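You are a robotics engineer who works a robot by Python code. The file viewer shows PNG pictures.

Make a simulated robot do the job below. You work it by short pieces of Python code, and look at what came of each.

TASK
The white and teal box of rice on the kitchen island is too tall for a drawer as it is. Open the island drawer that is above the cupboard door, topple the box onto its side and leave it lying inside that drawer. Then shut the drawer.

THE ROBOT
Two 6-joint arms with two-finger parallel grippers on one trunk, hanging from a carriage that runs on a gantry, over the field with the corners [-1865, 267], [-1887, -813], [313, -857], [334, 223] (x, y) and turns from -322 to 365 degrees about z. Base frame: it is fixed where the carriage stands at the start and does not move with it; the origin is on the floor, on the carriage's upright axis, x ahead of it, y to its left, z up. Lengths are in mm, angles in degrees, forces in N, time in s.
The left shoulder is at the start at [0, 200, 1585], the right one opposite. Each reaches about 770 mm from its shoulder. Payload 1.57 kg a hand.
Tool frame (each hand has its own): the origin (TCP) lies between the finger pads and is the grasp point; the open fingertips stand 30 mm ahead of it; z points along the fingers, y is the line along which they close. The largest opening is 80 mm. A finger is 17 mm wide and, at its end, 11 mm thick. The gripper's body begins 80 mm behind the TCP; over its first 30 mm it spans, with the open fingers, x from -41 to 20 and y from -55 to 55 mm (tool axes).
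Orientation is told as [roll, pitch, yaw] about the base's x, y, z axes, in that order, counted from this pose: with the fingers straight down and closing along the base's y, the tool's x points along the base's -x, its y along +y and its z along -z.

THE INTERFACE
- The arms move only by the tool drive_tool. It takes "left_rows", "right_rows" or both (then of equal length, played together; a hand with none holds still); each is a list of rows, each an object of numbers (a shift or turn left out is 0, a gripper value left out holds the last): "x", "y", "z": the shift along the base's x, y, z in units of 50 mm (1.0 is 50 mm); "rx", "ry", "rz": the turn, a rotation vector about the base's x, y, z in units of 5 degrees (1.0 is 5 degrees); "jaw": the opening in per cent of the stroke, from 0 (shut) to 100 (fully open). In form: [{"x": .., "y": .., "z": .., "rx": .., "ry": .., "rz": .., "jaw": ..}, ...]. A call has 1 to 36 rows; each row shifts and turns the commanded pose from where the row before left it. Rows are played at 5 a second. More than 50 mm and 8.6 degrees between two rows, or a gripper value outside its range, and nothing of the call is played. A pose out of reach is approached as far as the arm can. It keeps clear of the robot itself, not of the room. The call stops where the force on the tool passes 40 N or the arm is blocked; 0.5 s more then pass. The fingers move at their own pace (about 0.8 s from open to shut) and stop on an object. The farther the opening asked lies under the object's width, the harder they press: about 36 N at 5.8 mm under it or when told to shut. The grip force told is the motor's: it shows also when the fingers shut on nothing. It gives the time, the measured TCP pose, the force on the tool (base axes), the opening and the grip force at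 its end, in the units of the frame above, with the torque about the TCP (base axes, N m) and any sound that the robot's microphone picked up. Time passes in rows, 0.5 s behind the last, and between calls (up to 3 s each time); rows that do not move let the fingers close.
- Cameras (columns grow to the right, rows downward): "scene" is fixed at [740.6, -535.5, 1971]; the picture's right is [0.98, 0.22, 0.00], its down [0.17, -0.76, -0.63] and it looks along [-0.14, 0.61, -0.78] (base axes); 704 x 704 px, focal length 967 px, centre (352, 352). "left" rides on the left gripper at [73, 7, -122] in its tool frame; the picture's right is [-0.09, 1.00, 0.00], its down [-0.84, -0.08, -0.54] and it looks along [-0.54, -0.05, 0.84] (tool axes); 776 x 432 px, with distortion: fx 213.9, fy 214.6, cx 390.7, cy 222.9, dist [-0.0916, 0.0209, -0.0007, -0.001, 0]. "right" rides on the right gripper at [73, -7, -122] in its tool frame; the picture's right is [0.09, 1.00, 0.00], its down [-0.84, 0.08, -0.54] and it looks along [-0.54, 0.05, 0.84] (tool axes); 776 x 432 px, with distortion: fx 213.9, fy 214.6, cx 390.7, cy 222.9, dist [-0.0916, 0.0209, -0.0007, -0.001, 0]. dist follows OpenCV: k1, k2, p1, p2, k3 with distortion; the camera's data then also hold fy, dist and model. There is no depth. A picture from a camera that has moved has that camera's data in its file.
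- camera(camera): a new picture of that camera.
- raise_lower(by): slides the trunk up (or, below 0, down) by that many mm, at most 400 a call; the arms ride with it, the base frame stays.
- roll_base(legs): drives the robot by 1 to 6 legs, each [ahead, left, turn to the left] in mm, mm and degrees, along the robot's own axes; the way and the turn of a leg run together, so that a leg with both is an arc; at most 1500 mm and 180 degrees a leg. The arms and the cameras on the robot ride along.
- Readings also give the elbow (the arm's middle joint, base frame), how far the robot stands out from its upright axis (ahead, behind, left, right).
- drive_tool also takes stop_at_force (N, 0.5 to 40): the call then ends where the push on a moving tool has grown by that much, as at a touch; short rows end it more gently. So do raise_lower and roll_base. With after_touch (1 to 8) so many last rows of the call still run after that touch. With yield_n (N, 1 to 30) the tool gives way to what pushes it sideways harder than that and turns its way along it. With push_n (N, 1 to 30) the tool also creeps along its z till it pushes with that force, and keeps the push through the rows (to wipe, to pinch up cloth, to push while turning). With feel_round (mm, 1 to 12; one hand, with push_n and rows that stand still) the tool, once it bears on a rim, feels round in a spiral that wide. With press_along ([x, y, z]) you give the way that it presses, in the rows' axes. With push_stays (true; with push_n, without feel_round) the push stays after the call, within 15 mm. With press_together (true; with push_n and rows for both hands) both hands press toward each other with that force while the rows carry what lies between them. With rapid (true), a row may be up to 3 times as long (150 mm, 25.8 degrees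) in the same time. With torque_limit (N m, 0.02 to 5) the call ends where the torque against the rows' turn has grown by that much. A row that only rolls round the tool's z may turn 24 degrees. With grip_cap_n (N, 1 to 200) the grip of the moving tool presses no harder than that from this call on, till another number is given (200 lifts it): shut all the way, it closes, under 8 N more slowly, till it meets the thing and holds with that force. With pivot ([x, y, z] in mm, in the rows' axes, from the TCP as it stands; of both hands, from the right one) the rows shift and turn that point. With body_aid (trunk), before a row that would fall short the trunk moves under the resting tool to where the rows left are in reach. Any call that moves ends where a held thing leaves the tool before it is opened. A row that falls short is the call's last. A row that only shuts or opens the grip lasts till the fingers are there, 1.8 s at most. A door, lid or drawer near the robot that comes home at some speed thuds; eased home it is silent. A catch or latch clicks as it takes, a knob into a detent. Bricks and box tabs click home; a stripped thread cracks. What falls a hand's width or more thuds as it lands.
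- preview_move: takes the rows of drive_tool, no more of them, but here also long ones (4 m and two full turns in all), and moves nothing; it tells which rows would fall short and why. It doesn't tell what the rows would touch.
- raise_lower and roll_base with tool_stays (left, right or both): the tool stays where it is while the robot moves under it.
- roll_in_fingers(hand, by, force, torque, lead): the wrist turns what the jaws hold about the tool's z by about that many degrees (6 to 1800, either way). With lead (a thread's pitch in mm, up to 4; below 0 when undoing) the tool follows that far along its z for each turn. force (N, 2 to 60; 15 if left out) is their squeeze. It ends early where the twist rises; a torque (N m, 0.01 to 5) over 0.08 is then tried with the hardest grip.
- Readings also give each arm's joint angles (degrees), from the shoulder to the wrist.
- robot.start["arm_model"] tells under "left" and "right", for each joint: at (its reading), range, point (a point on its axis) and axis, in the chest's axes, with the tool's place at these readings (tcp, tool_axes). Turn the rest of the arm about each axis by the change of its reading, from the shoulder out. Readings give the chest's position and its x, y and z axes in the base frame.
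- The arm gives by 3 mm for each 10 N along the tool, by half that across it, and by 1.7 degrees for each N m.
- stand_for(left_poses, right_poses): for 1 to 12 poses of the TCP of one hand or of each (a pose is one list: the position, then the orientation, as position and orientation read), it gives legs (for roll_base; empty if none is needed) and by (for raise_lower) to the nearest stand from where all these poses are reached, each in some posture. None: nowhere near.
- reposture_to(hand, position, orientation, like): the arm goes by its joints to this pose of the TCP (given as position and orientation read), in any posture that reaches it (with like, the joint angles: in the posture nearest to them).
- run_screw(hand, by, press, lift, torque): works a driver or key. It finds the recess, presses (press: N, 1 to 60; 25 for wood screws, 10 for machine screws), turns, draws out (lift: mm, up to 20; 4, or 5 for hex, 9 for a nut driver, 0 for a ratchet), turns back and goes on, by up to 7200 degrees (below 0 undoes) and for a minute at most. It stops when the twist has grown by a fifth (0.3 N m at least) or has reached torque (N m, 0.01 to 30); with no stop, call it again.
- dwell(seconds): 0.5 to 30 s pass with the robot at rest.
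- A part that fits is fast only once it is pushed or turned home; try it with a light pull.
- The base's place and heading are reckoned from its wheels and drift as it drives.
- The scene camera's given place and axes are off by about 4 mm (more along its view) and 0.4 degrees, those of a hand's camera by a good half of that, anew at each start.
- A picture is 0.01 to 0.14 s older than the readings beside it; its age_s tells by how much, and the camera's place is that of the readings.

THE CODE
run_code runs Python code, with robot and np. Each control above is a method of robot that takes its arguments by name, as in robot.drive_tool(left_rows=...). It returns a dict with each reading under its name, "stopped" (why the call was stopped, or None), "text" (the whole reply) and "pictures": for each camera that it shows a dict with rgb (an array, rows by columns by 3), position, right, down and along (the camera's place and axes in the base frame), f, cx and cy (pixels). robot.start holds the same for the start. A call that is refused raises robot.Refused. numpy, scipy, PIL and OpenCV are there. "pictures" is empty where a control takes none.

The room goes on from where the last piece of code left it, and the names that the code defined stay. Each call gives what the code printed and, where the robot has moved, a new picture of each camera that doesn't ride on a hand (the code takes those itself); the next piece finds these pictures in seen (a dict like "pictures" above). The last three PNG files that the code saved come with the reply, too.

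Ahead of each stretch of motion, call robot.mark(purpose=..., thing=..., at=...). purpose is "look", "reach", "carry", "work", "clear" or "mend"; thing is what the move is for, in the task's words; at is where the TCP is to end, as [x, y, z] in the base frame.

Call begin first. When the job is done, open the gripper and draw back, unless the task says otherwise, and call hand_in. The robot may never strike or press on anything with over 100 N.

Request:
begin()

```text
The code runs in /workdir/runs/start0.
clock: 0.0
left_position: [321.1, 198.3, 999.2]
left_orientation: [0.0, -28.6, 0.0]
left_contact_force: [0.3, 0.1, -0.1]
left_wrist_torque: [0.0, -0.02, 0.01]
left_width: 80.4
left_grasp_force: 0.2
left_joint angles: [0.0, -8.0, 0.0, 85.5, 0.0, -48.8, 0.0]
left_elbow: [-5.5, 199.6, 1278.6]
right_position: [335.1, 27.5, 999.8]
right_orientation: [0.1, 0.0, 0.0]
right_contact_force: [0.9, -0.2, 0.5]
right_wrist_torque: [-0.01, 0.02, -0.03]
right_width: 79.7
right_grasp_force: 0.0
right_joint angles: [-34.3, 43.2, 0.0, 11.8, 0.0, -55.0, 34.3]
right_elbow: [189.1, -67.3, 1384.0]
trunk travel left (down, up): [-585.0, 51.0]
robot x, y, heading: [3.4, -1.9, -0.1]
stands out: [385.0, 94.0, 263.0, 287.0]
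chest position: [-0.2, 0.4, 1586.3]
chest axes: [[1.0, 0.0, 0.0], [0.0, 1.0, 0.0], [0.0, 0.0, 1.0]]
at 0 s; pictures: scene
```

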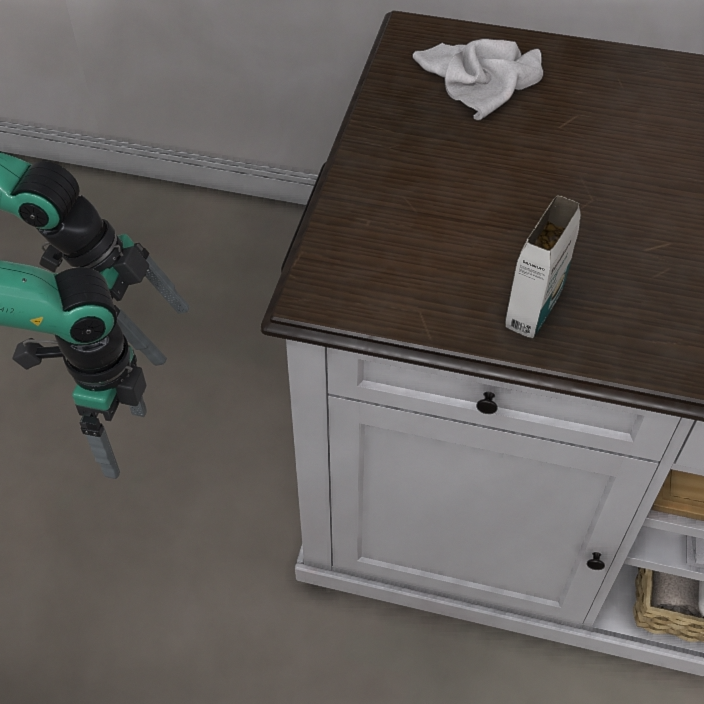

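```python
import numpy as np, cv2
from PIL import Image
s=robot.start
print({k:v for k,v in s.items() if k not in('pictures','text')})
p=s['pictures']['scene']
print({k:v for k,v in p.items() if k!='rgb'})
Image.fromarray(p['rgb']).crop((440,170,704,440)).resize((1056,1080),Image.LANCZOS).save('a.png')
for c in ['left','right']:
    r=robot.camera(camera=c)
    q=r['pictures'][c]
    print({k:v for k,v in q.items() if k!='rgb'})
    Image.fromarray(q['rgb']).resize((1552,864),Image.LANCZOS).save(c+'.png')
```

```text
{'stopped': None, 'clock': 0.0, 'left_position': [321.1, 198.3, 999.2], 'left_orientation': [0.0, -28.6, 0.0], 'left_contact_force': [0.3, 0.1, -0.1], 'left_wrist_torque': [0.0, -0.02, 0.01], 'left_width': 80.4, 'left_grasp_force': 0.2, 'left_joint angles': [0.0, -8.0, 0.0, 85.5, 0.0, -48.8, 0.0], 'left_elbow': [-5.5, 199.6, 1278.6], 'right_position': [335.1, 27.5, 999.8], 'right_orientation': [0.1, 0.0, 0.0], 'right_contact_force': [0.9, -0.2, 0.5], 'right_wrist_torque': [-0.01, 0.02, -0.03], 'right_width': 79.7, 'right_grasp_force': 0.0, 'right_joint angles': [-34.3, 43.2, 0.0, 11.8, 0.0, -55.0, 34.3], 'right_elbow': [189.1, -67.3, 1384.0], 'trunk travel left (down, up)': [-585.0, 51.0], 'robot x, y, heading': [3.4, -1.9, -0.1], 'stands out': [385.0, 94.0, 263.0, 287.0], 'chest position': [-0.2, 0.4, 1586.3], 'chest axes': [[1.0, 0.0, 0.0], [0.0, 1.0, 0.0], [0.0, 0.0, 1.0]], 'arm_model': {'left': {'at': [0.0, -8.04, 0.0, 85.52, 0.0, -48.84, -0.01], 'range': [[-107.0, 107.0], [-66.0, 124.0], [0.0, 0.0], [2.0, 147.0], [-164.0, 164.0], [-55.0, 115.0], [-172.0, 172.0]], 'point': [[0.0, 199.6, 95.2], [0.0, 199.6, 0.0], [-12.7, 199.6, -90.0], [-9.3, 199.6, -304.6], [56.9, 199.6, -353.5], [213.0, 199.6, -388.2], [246.6, 199.6, -449.6]], 'axis': [[0.0, 0.0, 1.0],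 [0.0001, -1.0, 0.0], [0.0, 0.0, 0.0], [0.0001, -1.0, 0.0], [-0.9762, 0.0, 0.2167], [0.0001, -1.0, 0.0], [-0.4794, 0.0, 0.8776]], 'slides': [False, False, False, False, False, False, False], 'tcp': [320.9, 199.6, -585.6], 'tool_axes': [[-0.8776, 0.0001, -0.4794], [0.0001, 1.0, 0.0], [0.4794, 0.0, -0.8776]]}, 'right': {'at': [-34.26, 43.18, 0.0, 11.83, 0.0, -55.0, 34.26], 'range': [[-107.0, 107.0], [-66.0, 124.0], [0.0, 0.0], [2.0, 147.0], [-164.0, 164.0], [-55.0, 115.0], [-172.0, 172.0]], 'point': [[0.0, -199.6, 95.2], [0.0, -199.6, 0.0], [51.4, -164.6, -66.2], [191.5, -69.2, -198.0], [226.6, -45.3, -268.5], [334.8, 28.5, -360.2], [334.8, 28.5, -430.2]], 'axis': [[0.0, 0.0, -1.0], [0.5629, -0.8265, 0.0], [0.0, 0.0, 0.0], [0.5629, -0.8265, 0.0], [0.6771, 0.4612, -0.5734], [0.5629, -0.8265, 0.0], [0.0002, 0.0001, -1.0]], 'slides': [False, False, False, False, False, False, False], 'tcp': [334.9, 28.5, -585.2], 'tool_axes': [[-1.0, 0.0, -0.0002], [0.0, 1.0, 0.0001], [0.0002, 0.0001, -1.0]]}}}
{'position': array([ 740.6, -535.5, 1971. ]), 'right': array([0.9759, 0.2181, 0.    ]), 'down': array([ 0.1701, -0.7613, -0.6257]), 'along': array([-0.1365,  0.6106, -0.7801]), 'f': 967.1, 'cx': 352.0, 'cy': 352.0, 'age_s': 0.03}
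{'position': array([ 199.6,  206.3, 1071. ]), 'right': array([0.0808, 0.9957, 0.0437]), 'down': array([ 0.4743, -0.077 ,  0.877 ]), 'along': array([ 0.8767, -0.0502, -0.4784]), 'f': 213.9, 'cx': 390.7, 'cy': 222.9, 'fy': 214.6, 'dist': array([-0.0916,  0.0209, -0.0007, -0.001 ,  0.    ]), 'model': 'radial', 'age_s': 0.028}
{'position': array([ 262.8,   22.4, 1119.9]), 'right': array([-9.270e-02,  9.956e-01, -1.000e-04]), 'down': array([0.8368, 0.078 , 0.5419]), 'along': array([ 0.5396,  0.0502, -0.8404]), 'f': 213.9, 'cx': 390.7, 'cy': 222.9, 'fy': 214.6, 'dist': array([-0.0916,  0.0209, -0.0007, -0.001 ,  0.    ]), 'model': 'radial', 'age_s': 0.048}
at 0 s; pictures: a.png, left.png, right.png
```

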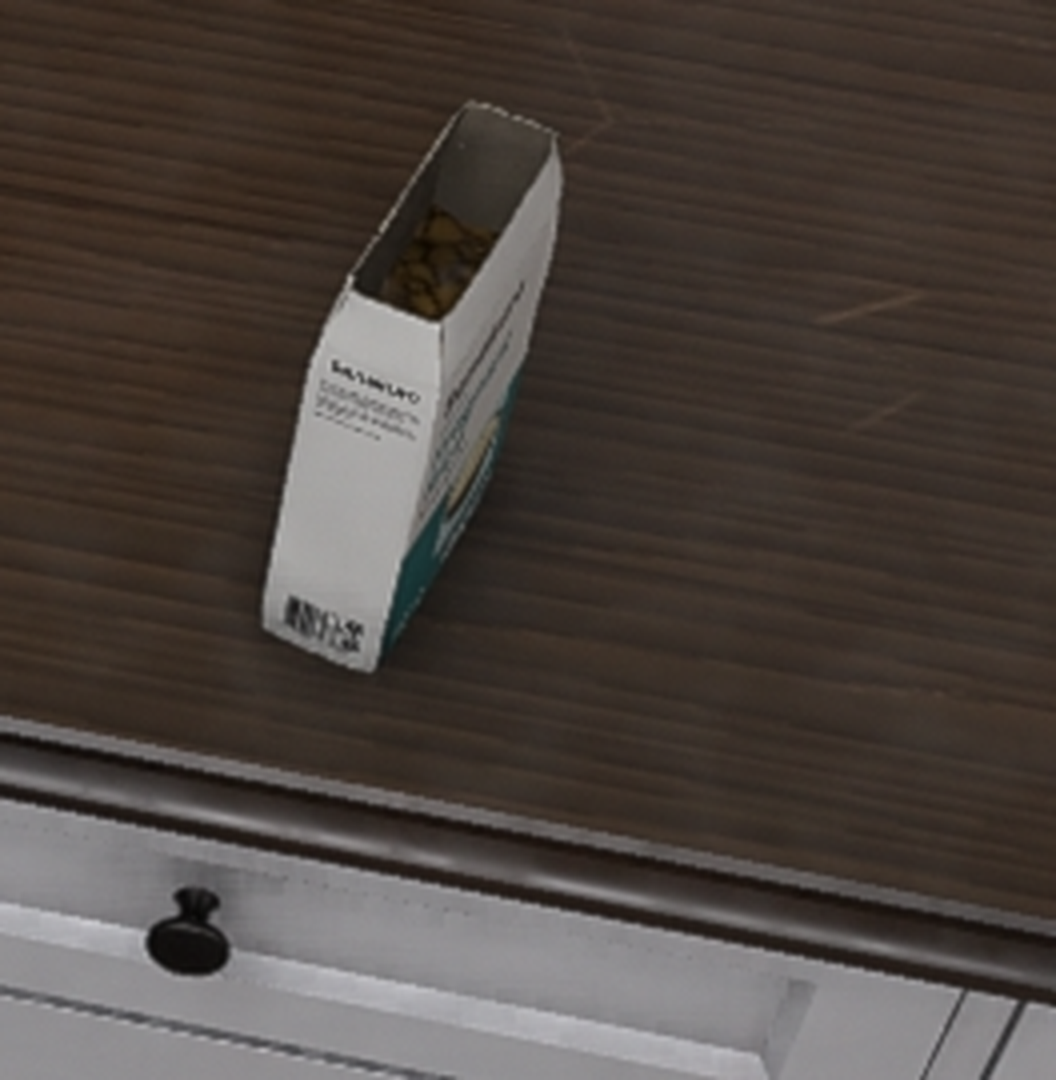

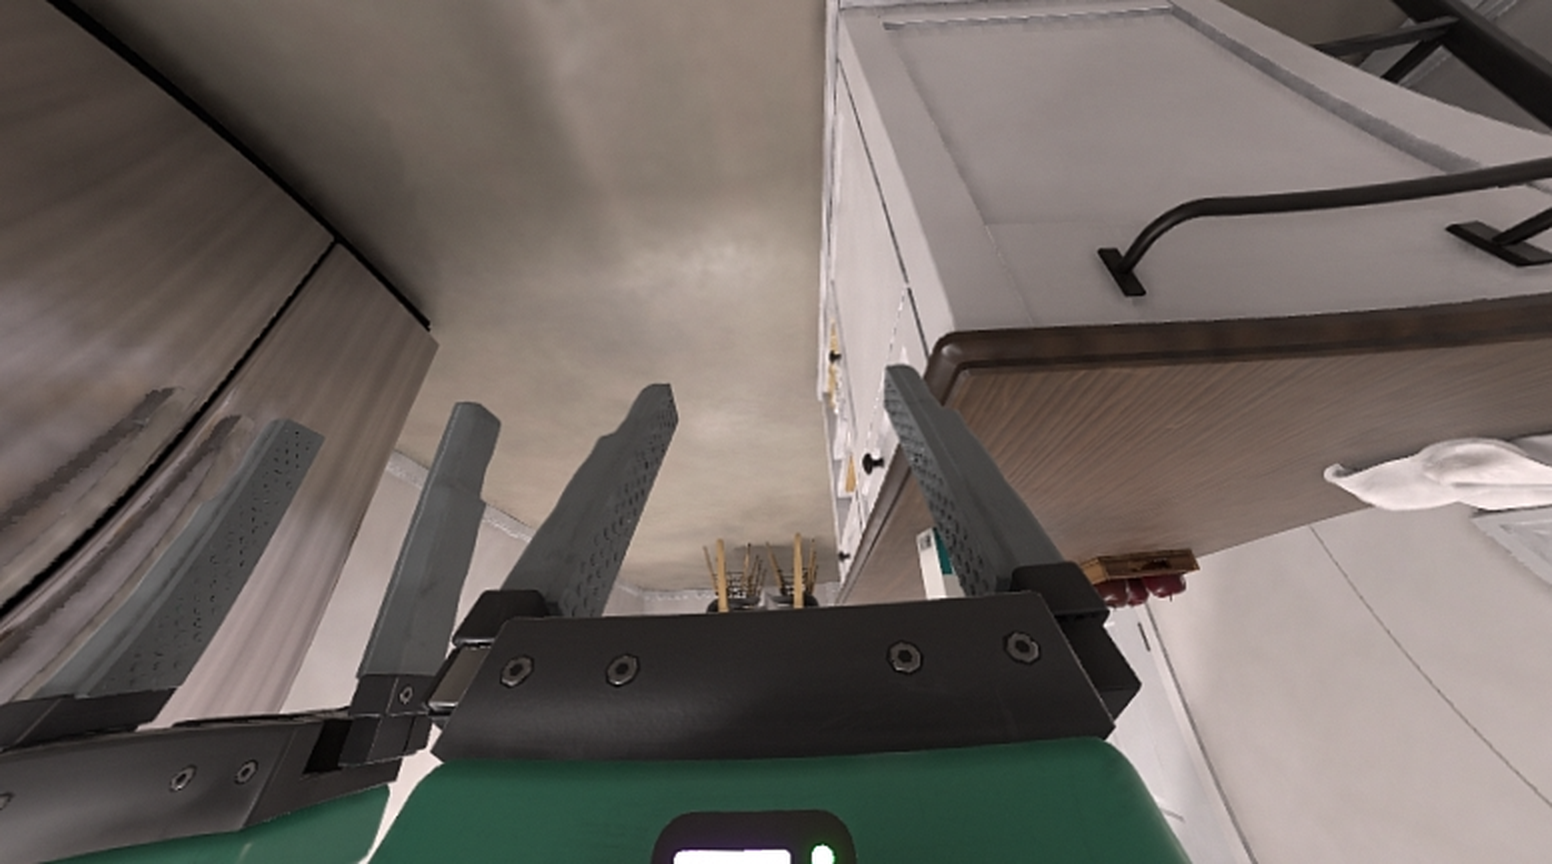

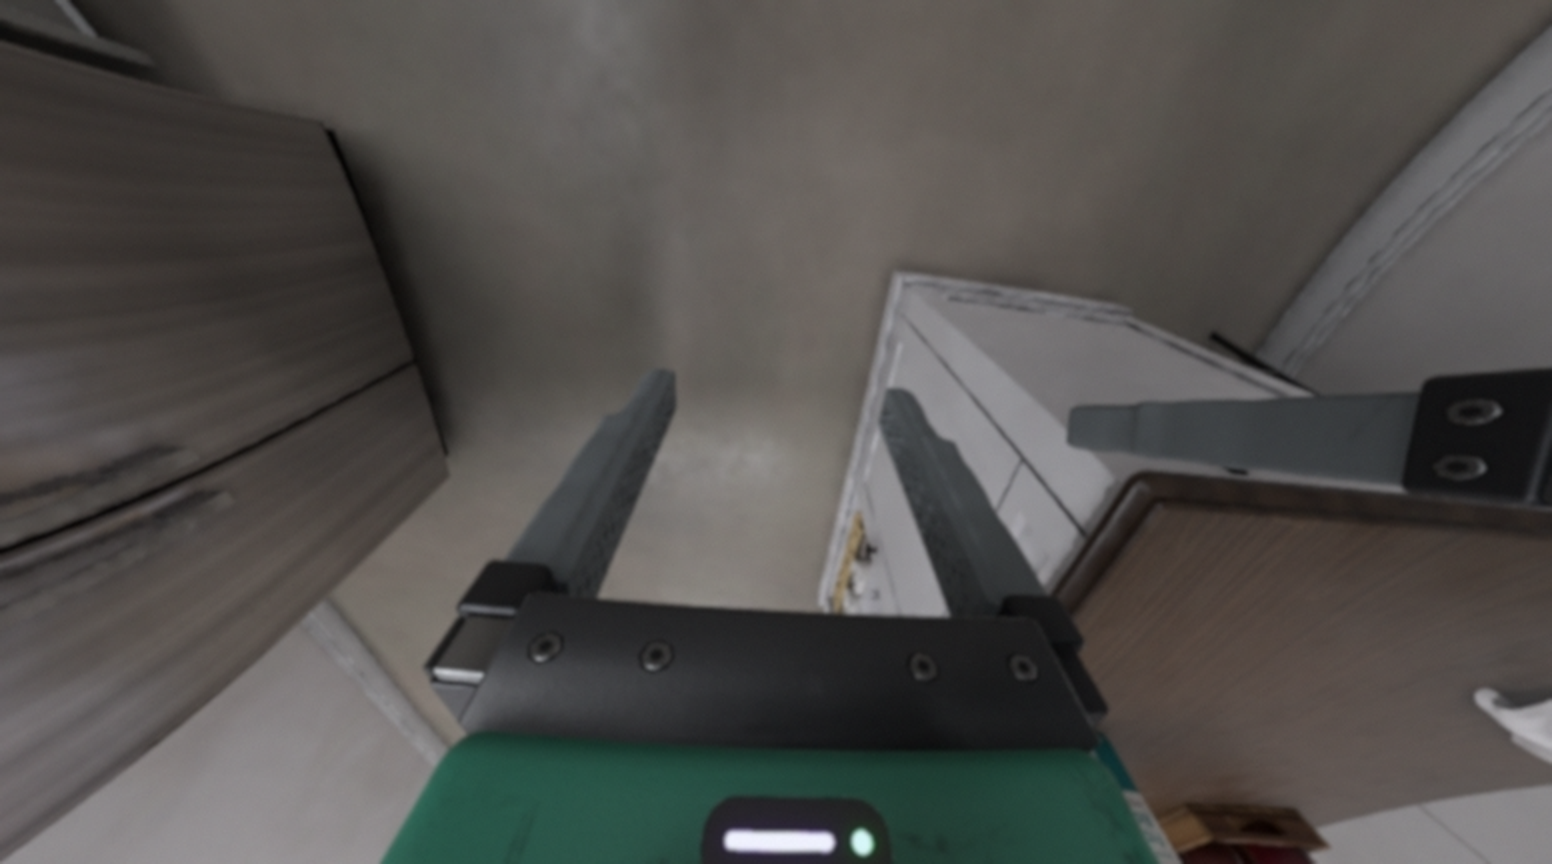

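```python
from scipy.spatial.transform import Rotation as Rot
P0={'scene':robot.start['pictures']['scene']}
for c in ['left','right']:
    P0[c]=robot.camera(camera=c)['pictures'][c]
def ray(p,u,v):
    if 'dist' in p:
        K=np.array([[p['f'],0,p['cx']],[0,p['fy'],p['cy']],[0,0,1]])
        x,y=cv2.undistortPointsIter(np.array([[[u,v]]],float),K,np.array(p['dist'],float),None,None,(3,100,1e-9))[0,0]
    else:
        x,y=(u-p['cx'])/p['f'],(v-p['cy'])/p['f']
    d=x*np.array(p['right'])+y*np.array(p['down'])+np.array(p['along'])
    return np.array(p['position'],float),d/np.linalg.norm(d)
def proj(p,X):
    X=np.atleast_2d(np.array(X,float))-np.array(p['position'])
    c=np.stack([X@np.array(p['right']),X@np.array(p['down']),X@np.array(p['along'])],1)
    if 'dist' in p:
        K=np.array([[p['f'],0,p['cx']],[0,p['fy'],p['cy']],[0,0,1]])
        return cv2.projectPoints(c,np.zeros(3),np.zeros(3),K,np.array(p['dist'],float))[0][:,0]
    return np.stack([p['cx']+p['f']*c[:,0]/c[:,2],p['cy']+p['f']*c[:,1]/c[:,2]],1)
def tri(*obs):
    A=np.zeros((3,3));b=np.zeros(3);R=[]
    for p,u,v in obs:
        o,d=ray(p,u,v);M=np.eye(3)-np.outer(d,d);A+=M;b+=M@o;R.append((o,M))
    X=np.linalg.solve(A,b)
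    return X.round(1),[round(float(np.linalg.norm(M@(X-o))),1) for o,M in R]
def onplane(p,u,v,ax,val):
    o,d=ray(p,u,v);return (o+d*(val-o[ax])/d[ax]).round(1)
def crop(p,box,k,name,gain=1.0):
    im=Image.fromarray(np.clip(p['rgb'].astype(float)*gain,0,255).astype(np.uint8)).crop(box)
    im=np.array(im.resize((im.width*k,im.height*k),Image.BICUBIC))
    step=10 if k>=6 else 20 if k>=3 else 50
    for u in range((box[0]//step+1)*step,box[2],step):
        x=int((u-box[0]+.5)*k);cv2.line(im,(x,0),(x,8),(255,255,0),1);cv2.putText(im,str(u),(x-12,20),0,.4,(255,255,0),1)
    for v in range((box[1]//step+1)*step,box[3],step):
        y=int((v-box[1]+.5)*k);cv2.line(im,(0,y),(8,y),(255,255,0),1);cv2.putText(im,str(v),(10,y+4),0,.4,(255,255,0),1)
    Image.fromarray(im).save(name)
crop(P0['left'],(400,130,520,310),6,'a.png')
crop(P0['scene'],(250,290,510,430),5,'b.png')
crop(P0['right'],(420,120,620,320),5,'c.png')
```

```text
at 0 s; pictures: a.png, b.png, c.png
```

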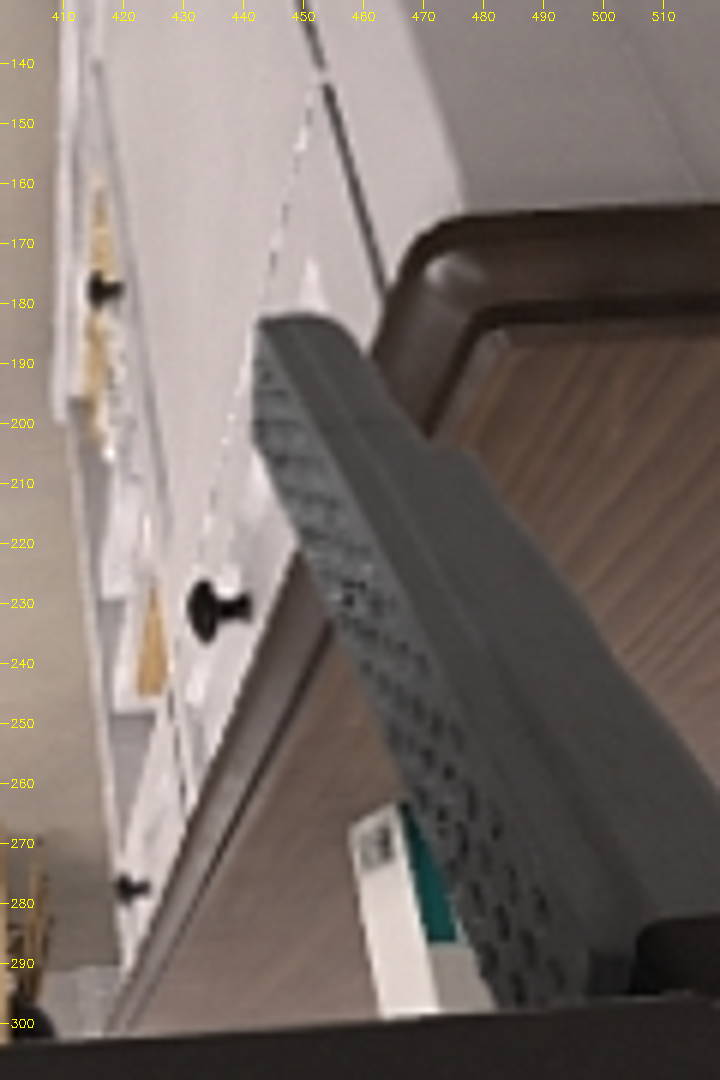

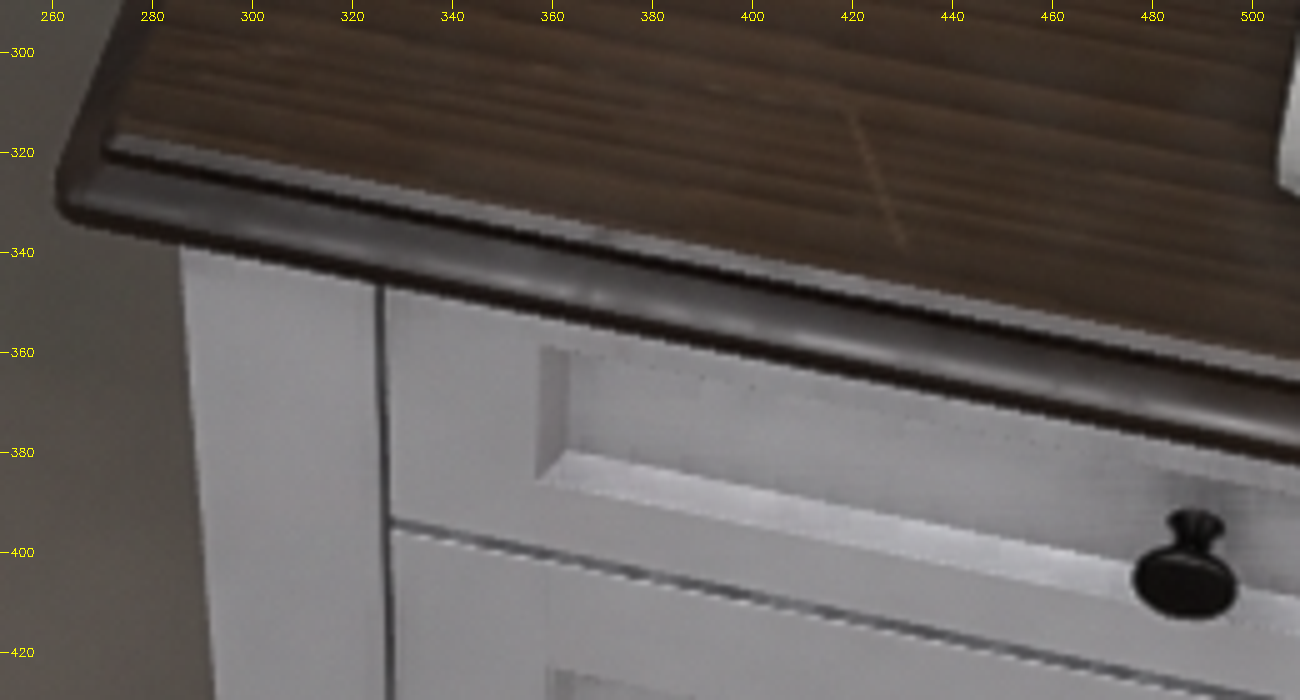

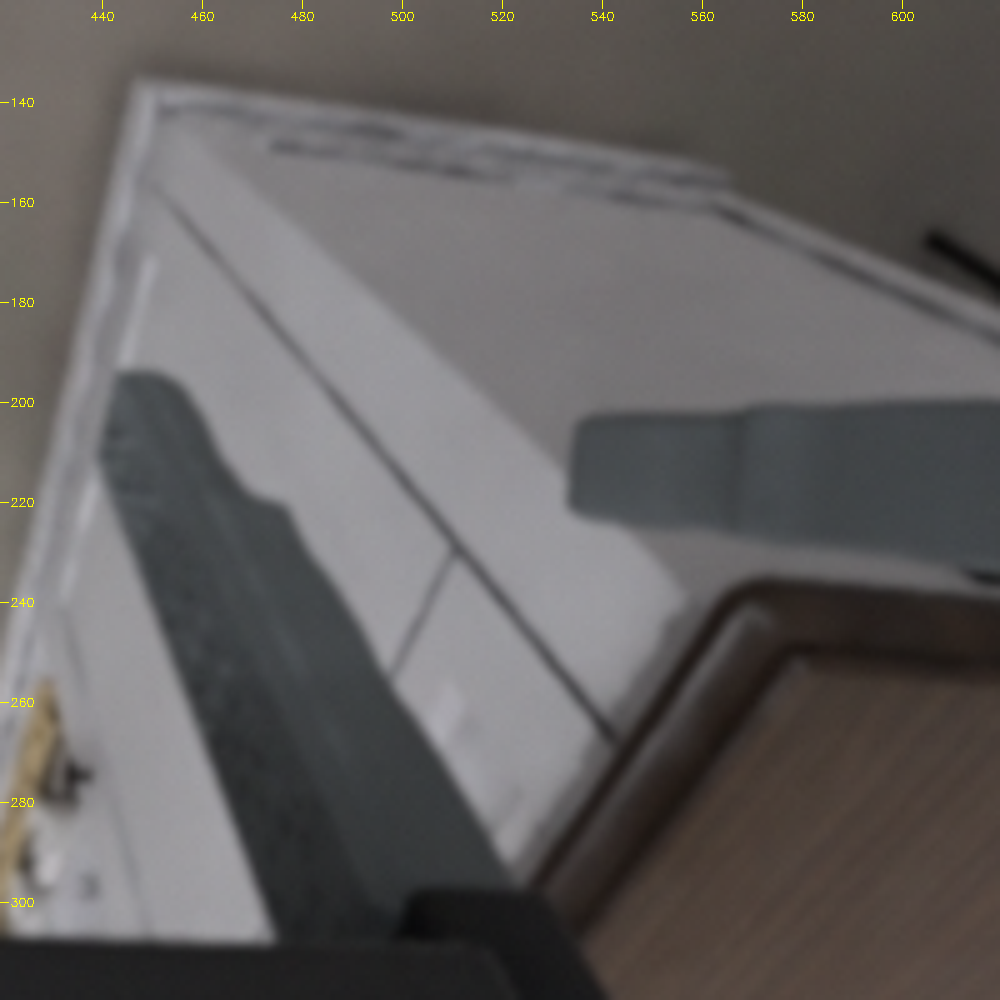

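```python
S,L,Rr=P0['scene'],P0['left'],P0['right']
print('knob head',tri((S,486.6,405.8),(L,433.5,231.2)))
print('knob base',tri((S,488.8,395),(L,440.5,230.5)))
print('door knob',tri((S,596,563),(L,415.7,178),(Rr,431,275)))
print('drawer bl',tri((S,327,394),(L,453.3,143),(Rr,511,229)))
print('top corner',tri((S,272.5,316.5),(L,482.5,185.5),(Rr,580,253)))
print('box bl',tri((S,505.5,326.5),(L,466,263.5)))
print('box br',tri((S,533.3,337.8),(L,458,267.5)))
crop(S,(490,185,600,345),7,'a.png',1.3)
crop(S,(560,380,704,500),7,'b.png',1.3)
```

```text
knob head (array([751.5, 302.8, 813.6]), [9.7, 9.7])
knob base (array([752.3, 323.1, 812.9]), [9.9, 9.9])
door knob (array([984.8, 291. , 421. ]), [16.2, 5.5, 12.3])
drawer bl (array([504.7, 326.4, 734.9]), [11.3, 3.5, 7.9])
top corner (array([430.3, 322.7, 903.1]), [13.3, 6.2, 7.3])
box bl (array([760. , 376.5, 911.2]), [8.5, 8.5])
box br (array([800.8, 364.3, 909.5]), [9.5, 9.5])
at 0 s; pictures: a.png, b.png
```

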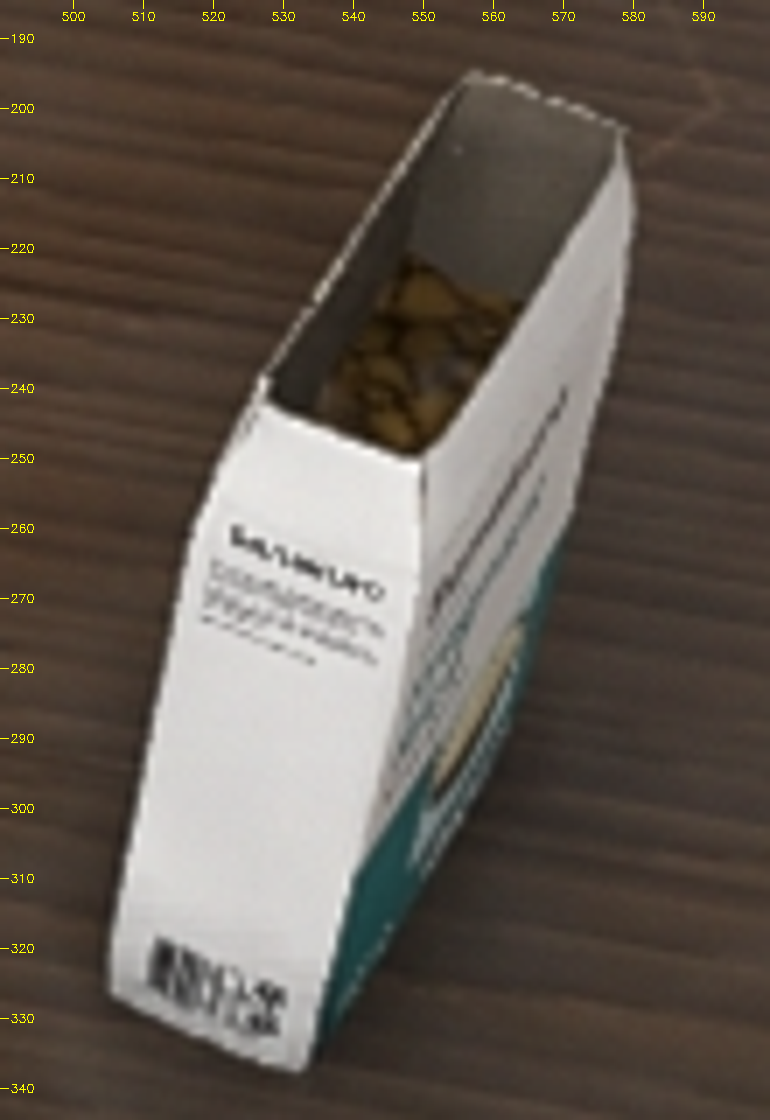

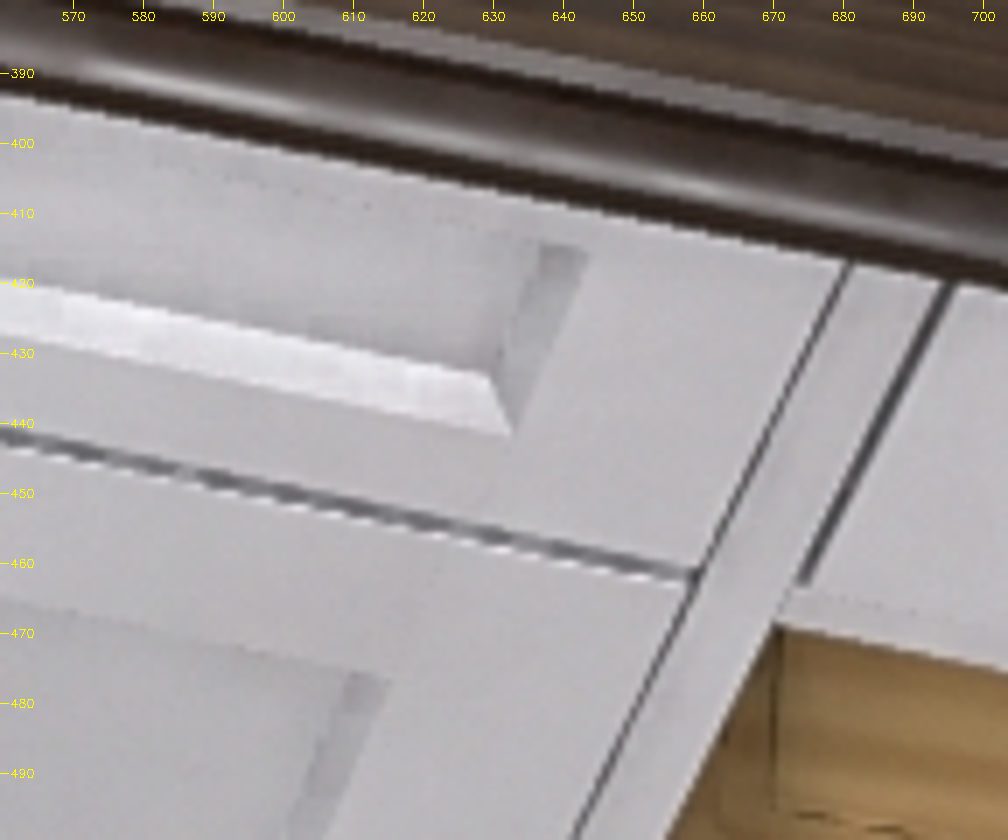

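```python
R0=np.diag([-1.,1,-1])
def toolR(o): return Rot.from_euler('xyz',o,degrees=True).as_matrix()@R0
def ori(R): return Rot.from_matrix(R@R0.T).as_euler('xyz',degrees=True)
def tips(r,h):
    p=np.array(r[h+'_position']);R=toolR(r[h+'_orientation']);w=r[h+'_width']/2
    out=[]
    for sg in(-1,1):
        for x in(-8.5,8.5):
            for y in (w,w+11):
                out.append(p+R@np.array([x,sg*y,30]))
    return np.array(out)
def cropm(p,box,k,name,pts,gain=1.0):
    crop(p,box,k,name,gain)
    im=np.array(Image.open(name))
    for u,v in proj(p,pts):
        cv2.circle(im,(int((u-box[0]+.5)*k),int((v-box[1]+.5)*k)),2,(255,0,0),-1)
    Image.fromarray(im).save(name)
T=np.vstack([tips(robot.start,'left'),tips(robot.start,'right')])
cropm(S,(60,270,220,490),5,'a.png',T,1.5)
cropm(L,(100,150,500,310),4,'b.png',T,1.3)
cropm(Rr,(280,150,680,310),4,'c.png',T,1.3)
print(proj(S,T))
```

```text
[[169.25645282 372.30052461]
 [166.41053669 378.90685174]
 [159.30574578 374.12250424]
 [156.42558882 380.6944387 ]
 [189.16614496 326.08344259]
 [191.77397939 320.02978306]
 [179.46075388 328.13286053]
 [182.10146883 322.10728421]
 [123.09333953 486.54467043]
 [119.73615018 494.39457535]
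 [109.68592414 483.85790354]
 [106.25740021 491.67632166]
 [146.30068514 432.28039246]
 [149.3574328  425.13299148]
 [133.38858209 429.80627838]
 [136.5108556  422.68623479]]
at 0 s; pictures: a.png, b.png, c.png
```

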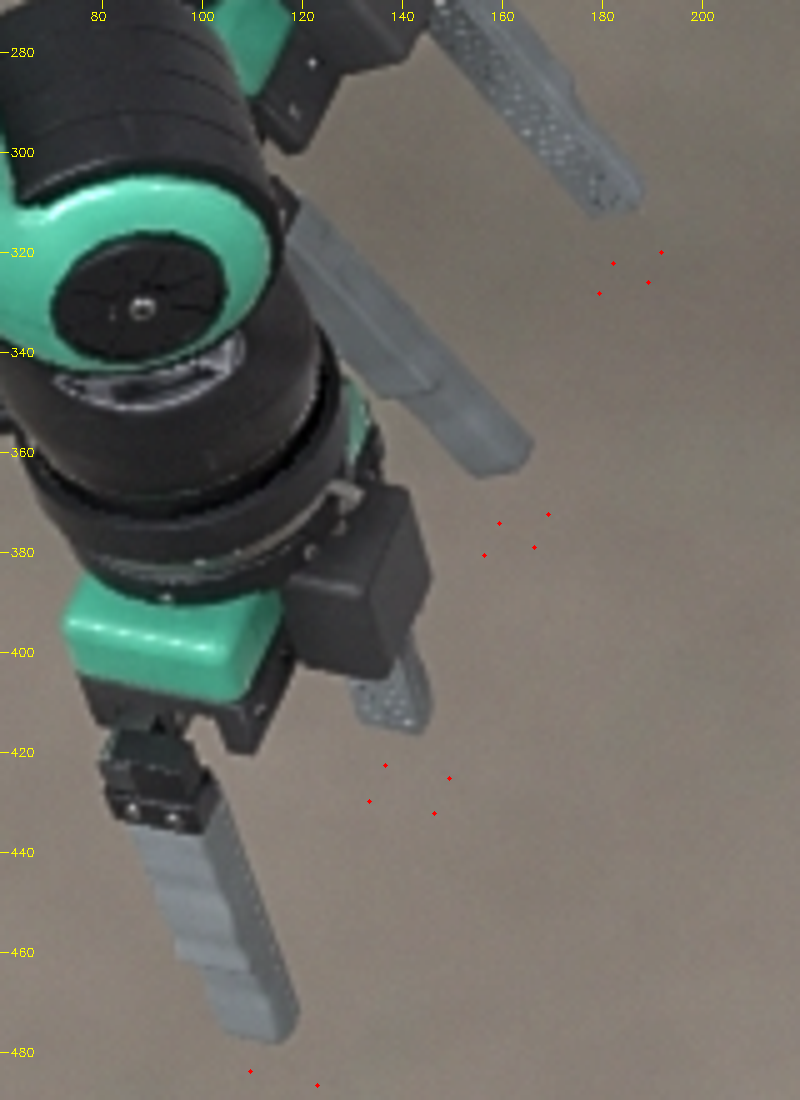

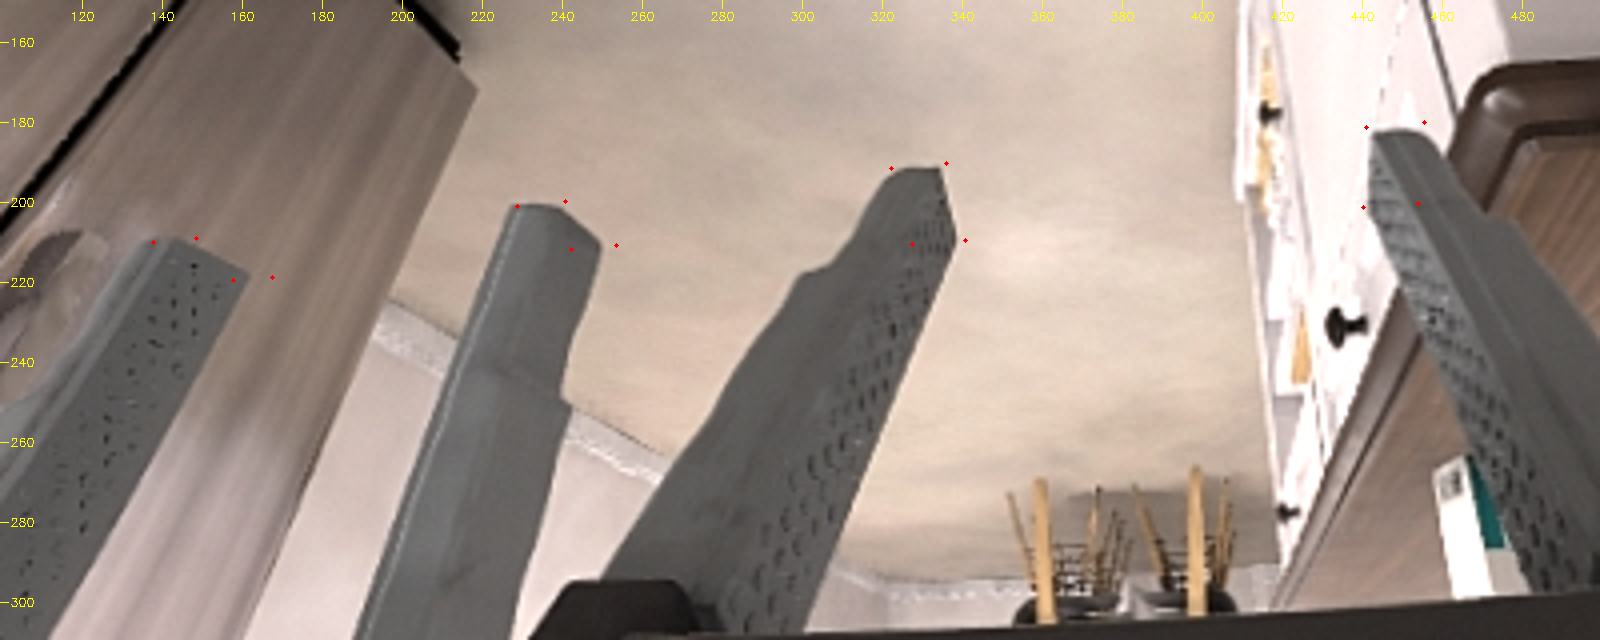

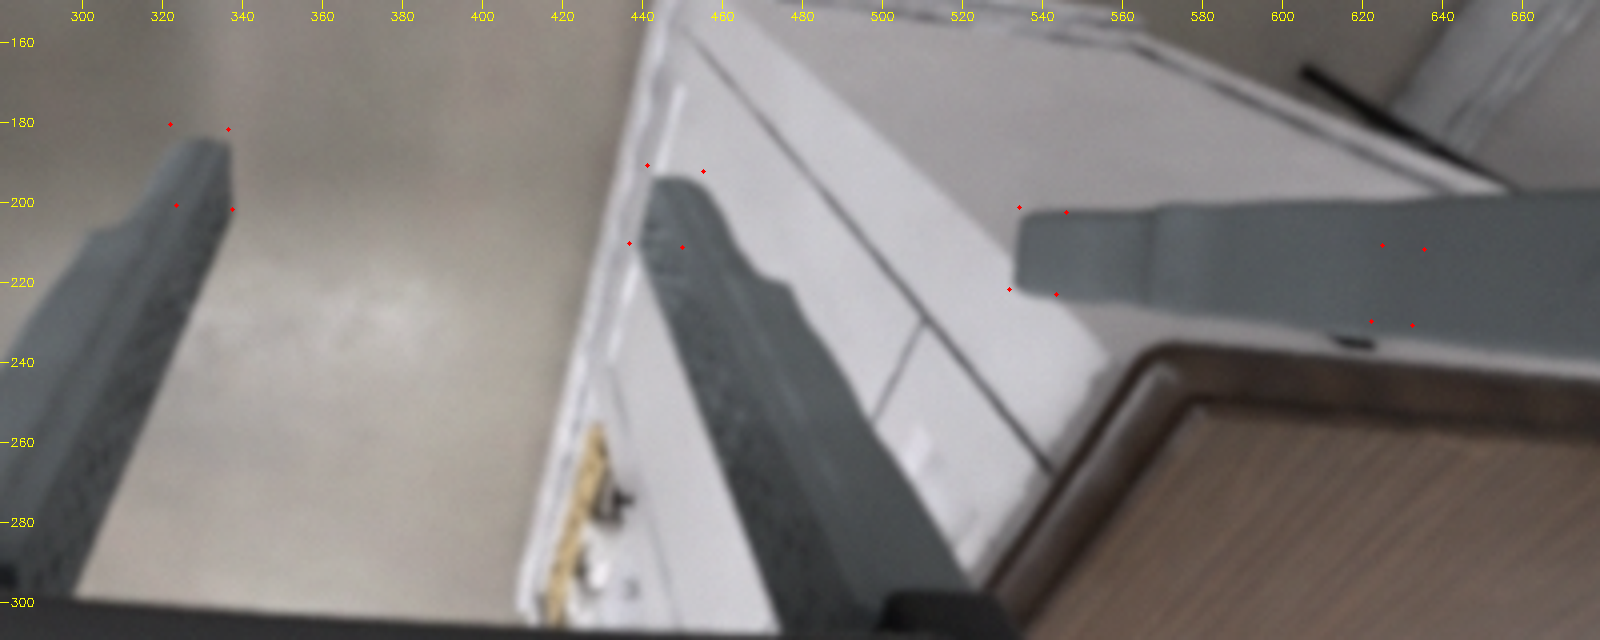

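```python
from scipy.optimize import least_squares
def adj(p,x):
    q=dict(p);R=Rot.from_rotvec(np.radians(x[3:6])).as_matrix()
    q['position']=np.array(p['position'])+x[:3]
    for k in('right','down','along'):q[k]=R@np.array(p[k])
    return q
known=[((T[4]+T[6])/2,(182,312.3)),((T[1]+T[3])/2,(159.3,365.2)),((T[12]+T[14])/2,(138,415.7)),((T[9]+T[11])/2,(110,478))]
feat={'knob':[(0,486.6,405.8),(1,433.5,231.2)],'kbase':[(0,488.8,395),(1,440.5,230.5)],'dknob':[(0,596,563),(1,415.7,178),(2,431,275)],
'dbl':[(0,327,394),(1,453.3,143),(2,511,229)],'corner':[(0,272.5,316.5),(1,482.5,185.5),(2,580,253)],'bbl':[(0,505.5,326.5),(1,466,263.5)],'bbr':[(0,533.3,337.8),(1,458,267.5)]}
cams=[S,L,Rr]
X0=np.array([tri(*[(cams[c],u,v) for c,u,v in f])[0] for f in feat.values()])
def res(x):
    cs=[adj(cams[i],x[6*i:6*i+6]) for i in range(3)]
    r=[x[:3]/5,x[3:6]/.5,x[6:9]/2.5,x[9:12]/.3,x[12:15]/2.5,x[15:18]/.3]
    for X,uv in known:r.append((proj(cs[0],X)[0]-uv)/1.)
    for X,f in zip(x[18:].reshape(-1,3),feat.values()):
        for c,u,v in f:r.append((proj(cs[c],X)[0]-(u,v))/.8)
    return np.concatenate(r)
sol=least_squares(res,np.r_[np.zeros(18),X0.ravel()])
print(sol.x[:18].reshape(3,6).round(2),sol.cost)
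for k,X in zip(feat,sol.x[18:].reshape(-1,3)):print(k,X.round(1))
xs=sol.x[:6].copy();Sc=adj(S,xs)
F=dict(zip(feat,sol.x[18:].reshape(-1,3)))
zt=F['corner'][2]
print('edge',onplane(Sc,272.5,316.5,2,zt),onplane(Sc,509,361,2,zt),onplane(Sc,703,399,2,zt), onplane(Sc,393,12,2,zt))
print('drawer bottom',onplane(Sc,327,394,2,F['dbl'][2]),onplane(Sc,659,461.7,2,F['dbl'][2]))
print('box',onplane(Sc,505.5,326.5,2,zt),onplane(Sc,533.3,337.8,2,zt))
for h in (140,160,180,200):
    print(h,[onplane(Sc,u,v,2,zt+h) for u,v in[(527,241.5),(550,250.5),(578.5,203),(556.5,194.5)]])
```

```text
[[ 1.9  -2.56 -2.84 -0.66 -0.2  -0.06]
 [-0.65 -0.37 -0.38 -0.1  -0.04 -0.01]
 [ 1.54 -0.76 -0.87  0.04 -0.1   0.09]] 6.221558315228935
knob [759.9 296.7 803.5]
kbase [760.5 317.3 802.7]
dknob [997.4 289.  407. ]
dbl [511.5 324.6 722.4]
corner [434.6 319.6 895.9]
bbl [766.4 370.1 902.1]
bbr [807.4 358.2 901. ]
edge [434.6 319.9 895.9] [778.9 313.4 895.9] [1043.6  305.9  895.9] [ 456.9 1117.   895.9]
drawer bottom [511.6 322.7 722.4] [1027.6  309.8  722.4]
box [766.5 374.7 895.9] [807.7 362.5 895.9]
140 [array([ 773.6,  409.6, 1035.9]), array([ 805.3,  399.6, 1035.9]), array([ 835.5,  500. , 1035.9]), array([ 804. ,  510.6, 1035.9])]
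160 [array([ 772.9,  389.3, 1055.9]), array([ 804. ,  379.4, 1055.9]), array([ 833.5,  477.8, 1055.9]), array([ 802.7,  488.1, 1055.9])]
180 [array([ 772.2,  369. , 1075.9]), array([ 802.6,  359.3, 1075.9]), array([ 831.5,  455.5, 1075.9]), array([ 801.4,  465.7, 1075.9])]
200 [array([ 771.6,  348.6, 1095.9]), array([ 801.3,  339.2, 1095.9]), array([ 829.5,  433.2, 1095.9]), array([ 800. ,  443.2, 1095.9])]
at 0 s; pictures: none, as the robot has not moved
```

```python
print('cabinet floor',[onplane(Rr,u/2,v/2,2,0) for u,v in[(445,455),(415,362),(333,130)]],[onplane(L,u/2,v/2,2,0) for u,v in[(430,325),(337,238),(70,0)]])
print('wall',[onplane(Sc,u,v,2,0) for u,v in[(0,150),(305,205)]])
print('bar mount',onplane(L,1122/2,272/2,0,445),'bar',[onplane(L,u/2,v/2,2,820) for u,v in[(1200,208),(1500,175)]],[onplane(Sc,u,v,2,820) for u,v in[(283,268),(324,165)]])
print('stool leg',onplane(Rr,1213/2,335/2,2,0))
AM=robot.start['arm_model']
def fk(q,h='right',full=False):
    m=AM[h];R=np.eye(3);t=np.zeros(3);pts=[]
    for i in range(7):
        a=np.array(m['axis'][i]);p=np.array(m['point'][i])
        pts.append(R@p+t)
        if i==2:continue
        Ri=Rot.from_rotvec(a/np.linalg.norm(a)*np.radians(q[i]-m['at'][i])).as_matrix()
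        t=t+R@(p-Ri@p);R=R@Ri
    out=(R@np.array(m['tcp'])+t,R@np.array(m['tool_axes']).T)
    return out+(np.array(pts),) if full else out
print(fk([0]*7,full=True))
print(fk([0]*7,'left',full=True))
print(fk([10,0,0,0,0,0,0])[1].round(2),fk([0,0,0,0,10,0,0])[1].round(2),fk([0,0,0,0,0,0,10])[1].round(2))
```

```text
cabinet floor [array([ 1122.8, -1022.8,     0. ]), array([  792.4, -1005.1,     0. ]), array([ 233.9, -996.9,    0. ])] [array([ 1113.1, -1027.3,     0. ]), array([  774.2, -1026.6,     0. ]), array([ 369.3, -993.2,    0. ])]
wall [array([-822.9, 1502. ,   -0. ]), array([ 156.4, 1470. ,    0. ])]
bar mount [445.  483.  798.7] bar [array([375., 485., 820.]), array([379. , 660.1, 820. ])] [array([402. , 483.2, 820. ]), array([408.3, 740. , 820. ])]
stool leg [ 490.4 1294.7    0. ]
(array([ 8.97021149e-02, -1.99554409e+02, -7.63020197e+02]), array([[-1.00000002e+00,  8.09238280e-09,  4.70602928e-05],
       [-1.33162612e-08,  1.00000000e+00, -2.99327568e-05],
       [-4.70602922e-05, -2.99327559e-05, -1.00000002e+00]]), array([[ 0.00000000e+00, -1.99600000e+02,  9.52000000e+01],
       [ 0.00000000e+00, -1.99600000e+02,  0.00000000e+00],
       [ 4.55161984e-02, -1.99605562e+02, -9.08261961e+01],
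       [ 3.34541036e+01, -1.99621270e+02, -3.02921165e+02],
       [ 4.72996576e-02, -1.99624193e+02, -3.78137224e+02],
       [ 2.56250749e-02, -1.99534270e+02, -5.38020186e+02],
       [ 1.34077702e-02, -1.99534269e+02, -6.08020185e+02]]))
(array([ 5.59043383e-02,  1.99567917e+02, -7.63008161e+02]), array([[-1.00000306e+00, -9.90032101e-05,  1.06932831e-04],
       [-8.67737653e-05,  9.99999996e-01, -4.79293067e-05],
       [-1.06928672e-04, -9.58796005e-05, -1.00000305e+00]]), array([[ 0.00000000e+00,  1.99600000e+02,  9.52000000e+01],
       [ 0.00000000e+00,  1.99600000e+02,  0.00000000e+00],
       [ 1.26288809e-02,  1.99601271e+02, -9.08916379e+01],
       [ 3.33941102e+01,  1.99604269e+02, -3.02906724e+02],
       [ 7.79557382e-03,  1.99594311e+02, -3.78133075e+02],
       [-2.76315297e-02,  1.99578697e+02, -5.38043358e+02],
       [ 3.20527584e-02,  1.99575343e+02, -6.08035617e+02]]))
[[-0.98  0.17  0.  ]
 [ 0.17  0.98 -0.  ]
 [-0.   -0.   -1.  ]] [[-0.98  0.17  0.  ]
 [ 0.17  0.98 -0.  ]
 [-0.   -0.   -1.  ]] [[-0.98  0.17  0.  ]
 [ 0.17  0.98 -0.  ]
 [-0.   -0.   -1.  ]]
at 0 s; pictures: none, as the robot has not moved
```

```python
def Rz(a):return Rot.from_euler('z',a,degrees=True).as_matrix()
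def Ry(a):return Rot.from_euler('y',a,degrees=True).as_matrix()
def Rx(a):return Rot.from_euler('x',a,degrees=True).as_matrix()
l1=np.hypot(33.4,302.9);l2=np.hypot(33.4,235.1);a1=np.degrees(np.arctan2(33.4,302.9));a2=np.degrees(np.arctan2(33.4,235.1))
RNG=np.array(AM['right']['range'])
def wrap(a):return (a+180)%360-180
def ik(p,R,stand,br=1):
    x,y,hd,z=stand;B=Rz(hd)
    pl=B.T@(np.array(p)-[x,y,z])-[0,-199.6,0];Rl=B.T@R
    w=pl-225*Rl[:,2];r=np.hypot(w[0],w[1]);d=np.linalg.norm(w)
    if d>=l1+l2:return None
    q1=-np.degrees(np.arctan2(w[1],w[0]))
    e=np.arccos(np.clip((d*d-l1*l1-l2*l2)/(2*l1*l2),-1,1))
    q4=np.degrees(e)+a1+a2
    q2=np.degrees(np.arctan2(r,-w[2])-np.arctan2(l2*np.sin(e),l1+l2*np.cos(e)))-a1
    M=(Rz(-q1)@Ry(-q2-q4)).T@Rl@R0.T
    b=-br*np.arccos(np.clip(M[2,2],-1,1));s=np.sin(b)
    a=np.arctan2(M[1,2]/s,M[0,2]/s);c=np.arctan2(M[2,1]/s,-M[2,0]/s)
    return np.array([q1,q2,0,q4,-np.degrees(a),-np.degrees(b),-np.degrees(c)])
def margin(q):
    if q is None:return -99
    i=[0,1,3,4,5,6];m=np.minimum(q-RNG[:,0],RNG[:,1]-q)[i].min()
    return min(m,q[3]-30,abs(q[5])-5)
print(ik(robot.start['right_position'],toolR(robot.start['right_orientation']),(0,0,0,1586),-1))
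def TR(az,dn): # fingers toward azimuth az, dn degrees below level, closing level
    return Rz(az)@Ry(-(90-dn))@R0
YAW=-1.2
def job(t,phi,th=50,kz=0):
    P=[]
    Rk=TR(90+YAW+kz,t);n=Rz(YAW)[:,1]
    for d in(0,140,280,330):P.append((np.array([760,300,803])-15*Rk[:,2]-d*n,Rk))
    Rg=TR(73.5,phi);g=np.array([803,421,1036.])
    P+=[(g-70*Rg[:,2],Rg),(g,Rg)]
    Rp=TR(90+YAW,phi);pv=np.array([880,170,745.])
    for a in(0,25,th):
        Q=Ry(-a);P.append((pv+Q@[21,0,140],Q@Rp))
    P.append((pv+[-215,0,65],Ry(-th)@Rp))
    return P
import itertools,time
t0=time.time();out=[]
for t,phi in itertools.product((0,15,30,45),(45,55,65,75)):
  P=job(t,phi)
  for br in(1,-1):
    best=(-999,)
    for hd in(60,75,90):
      for x in(150,200,250,300,325):
        for y in(-300,-200,-100,0,100,200):
          for z in(1200,1280,1360):
            m=99
            for p,R in P:
                m=min(m,margin(ik(p,R,(x,y,hd,z),br)))
                if m<best[0]:break
            if m>best[0]:best=(round(m,1),x,y,hd,z)
    print(t,phi,br,best)
print(time.time()-t0)
```

```text
None
0 45 1 (np.float64(-5.7), 300, 0, 60, 1200)
0 45 -1 (np.float64(-48.9), 325, -100, 60, 1200)
0 55 1 (np.float64(-7.5), 300, -100, 75, 1200)
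0 55 -1 (np.float64(-56.6), 250, 0, 60, 1200)
0 65 1 (np.float64(-8.2), 300, 0, 60, 1200)
0 65 -1 (np.float64(-60.7), 250, -100, 90, 1200)
0 75 1 (np.float64(-14.2), 325, 0, 75, 1200)
0 75 -1 (np.float64(-69.3), 325, -100, 90, 1200)
15 45 1 (np.float64(1.4), 200, 0, 75, 1200)
15 45 -1 (np.float64(-47.4), 325, -100, 60, 1200)
15 55 1 (np.float64(-5.6), 250, 100, 60, 1200)
15 55 -1 (np.float64(-48.3), 250, -100, 90, 1280)
15 65 1 (np.float64(-7.5), 300, 0, 75, 1280)
15 65 -1 (np.float64(-48.3), 250, -100, 90, 1280)
15 75 1 (np.float64(-9.4), 250, 100, 60, 1200)
15 75 -1 (np.float64(-59.5), 325, -100, 90, 1280)
30 45 1 (np.float64(0.7), 200, 0, 75, 1200)
30 45 -1 (np.float64(-38.9), 300, 0, 75, 1360)
30 55 1 (np.float64(-1.3), 250, 0, 75, 1280)
30 55 -1 (np.float64(-40.2), 300, -100, 90, 1360)
30 65 1 (np.float64(-3.4), 250, 100, 60, 1280)
30 65 -1 (np.float64(-42.4), 300, -100, 90, 1360)
30 75 1 (np.float64(-9.4), 250, 100, 60, 1200)
30 75 -1 (np.float64(-52.0), 300, 0, 75, 1360)
45 45 1 (np.float64(5.6), 250, 100, 60, 1280)
45 45 -1 (np.float64(-33.5), 325, -100, 75, 1360)
45 55 1 (np.float64(2.2), 250, 100, 60, 1280)
45 55 -1 (np.float64(-33.5), 325, -100, 75, 1360)
45 65 1 (np.float64(-3.4), 250, 100, 60, 1280)
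45 65 -1 (np.float64(-38.5), 300, 0, 60, 1360)
45 75 1 (np.float64(-9.4), 250, 100, 60, 1200)
45 75 -1 (np.float64(-52.0), 300, 0, 75, 1360)
1.0197169780731201
at 0 s; pictures: none, as the robot has not moved
```

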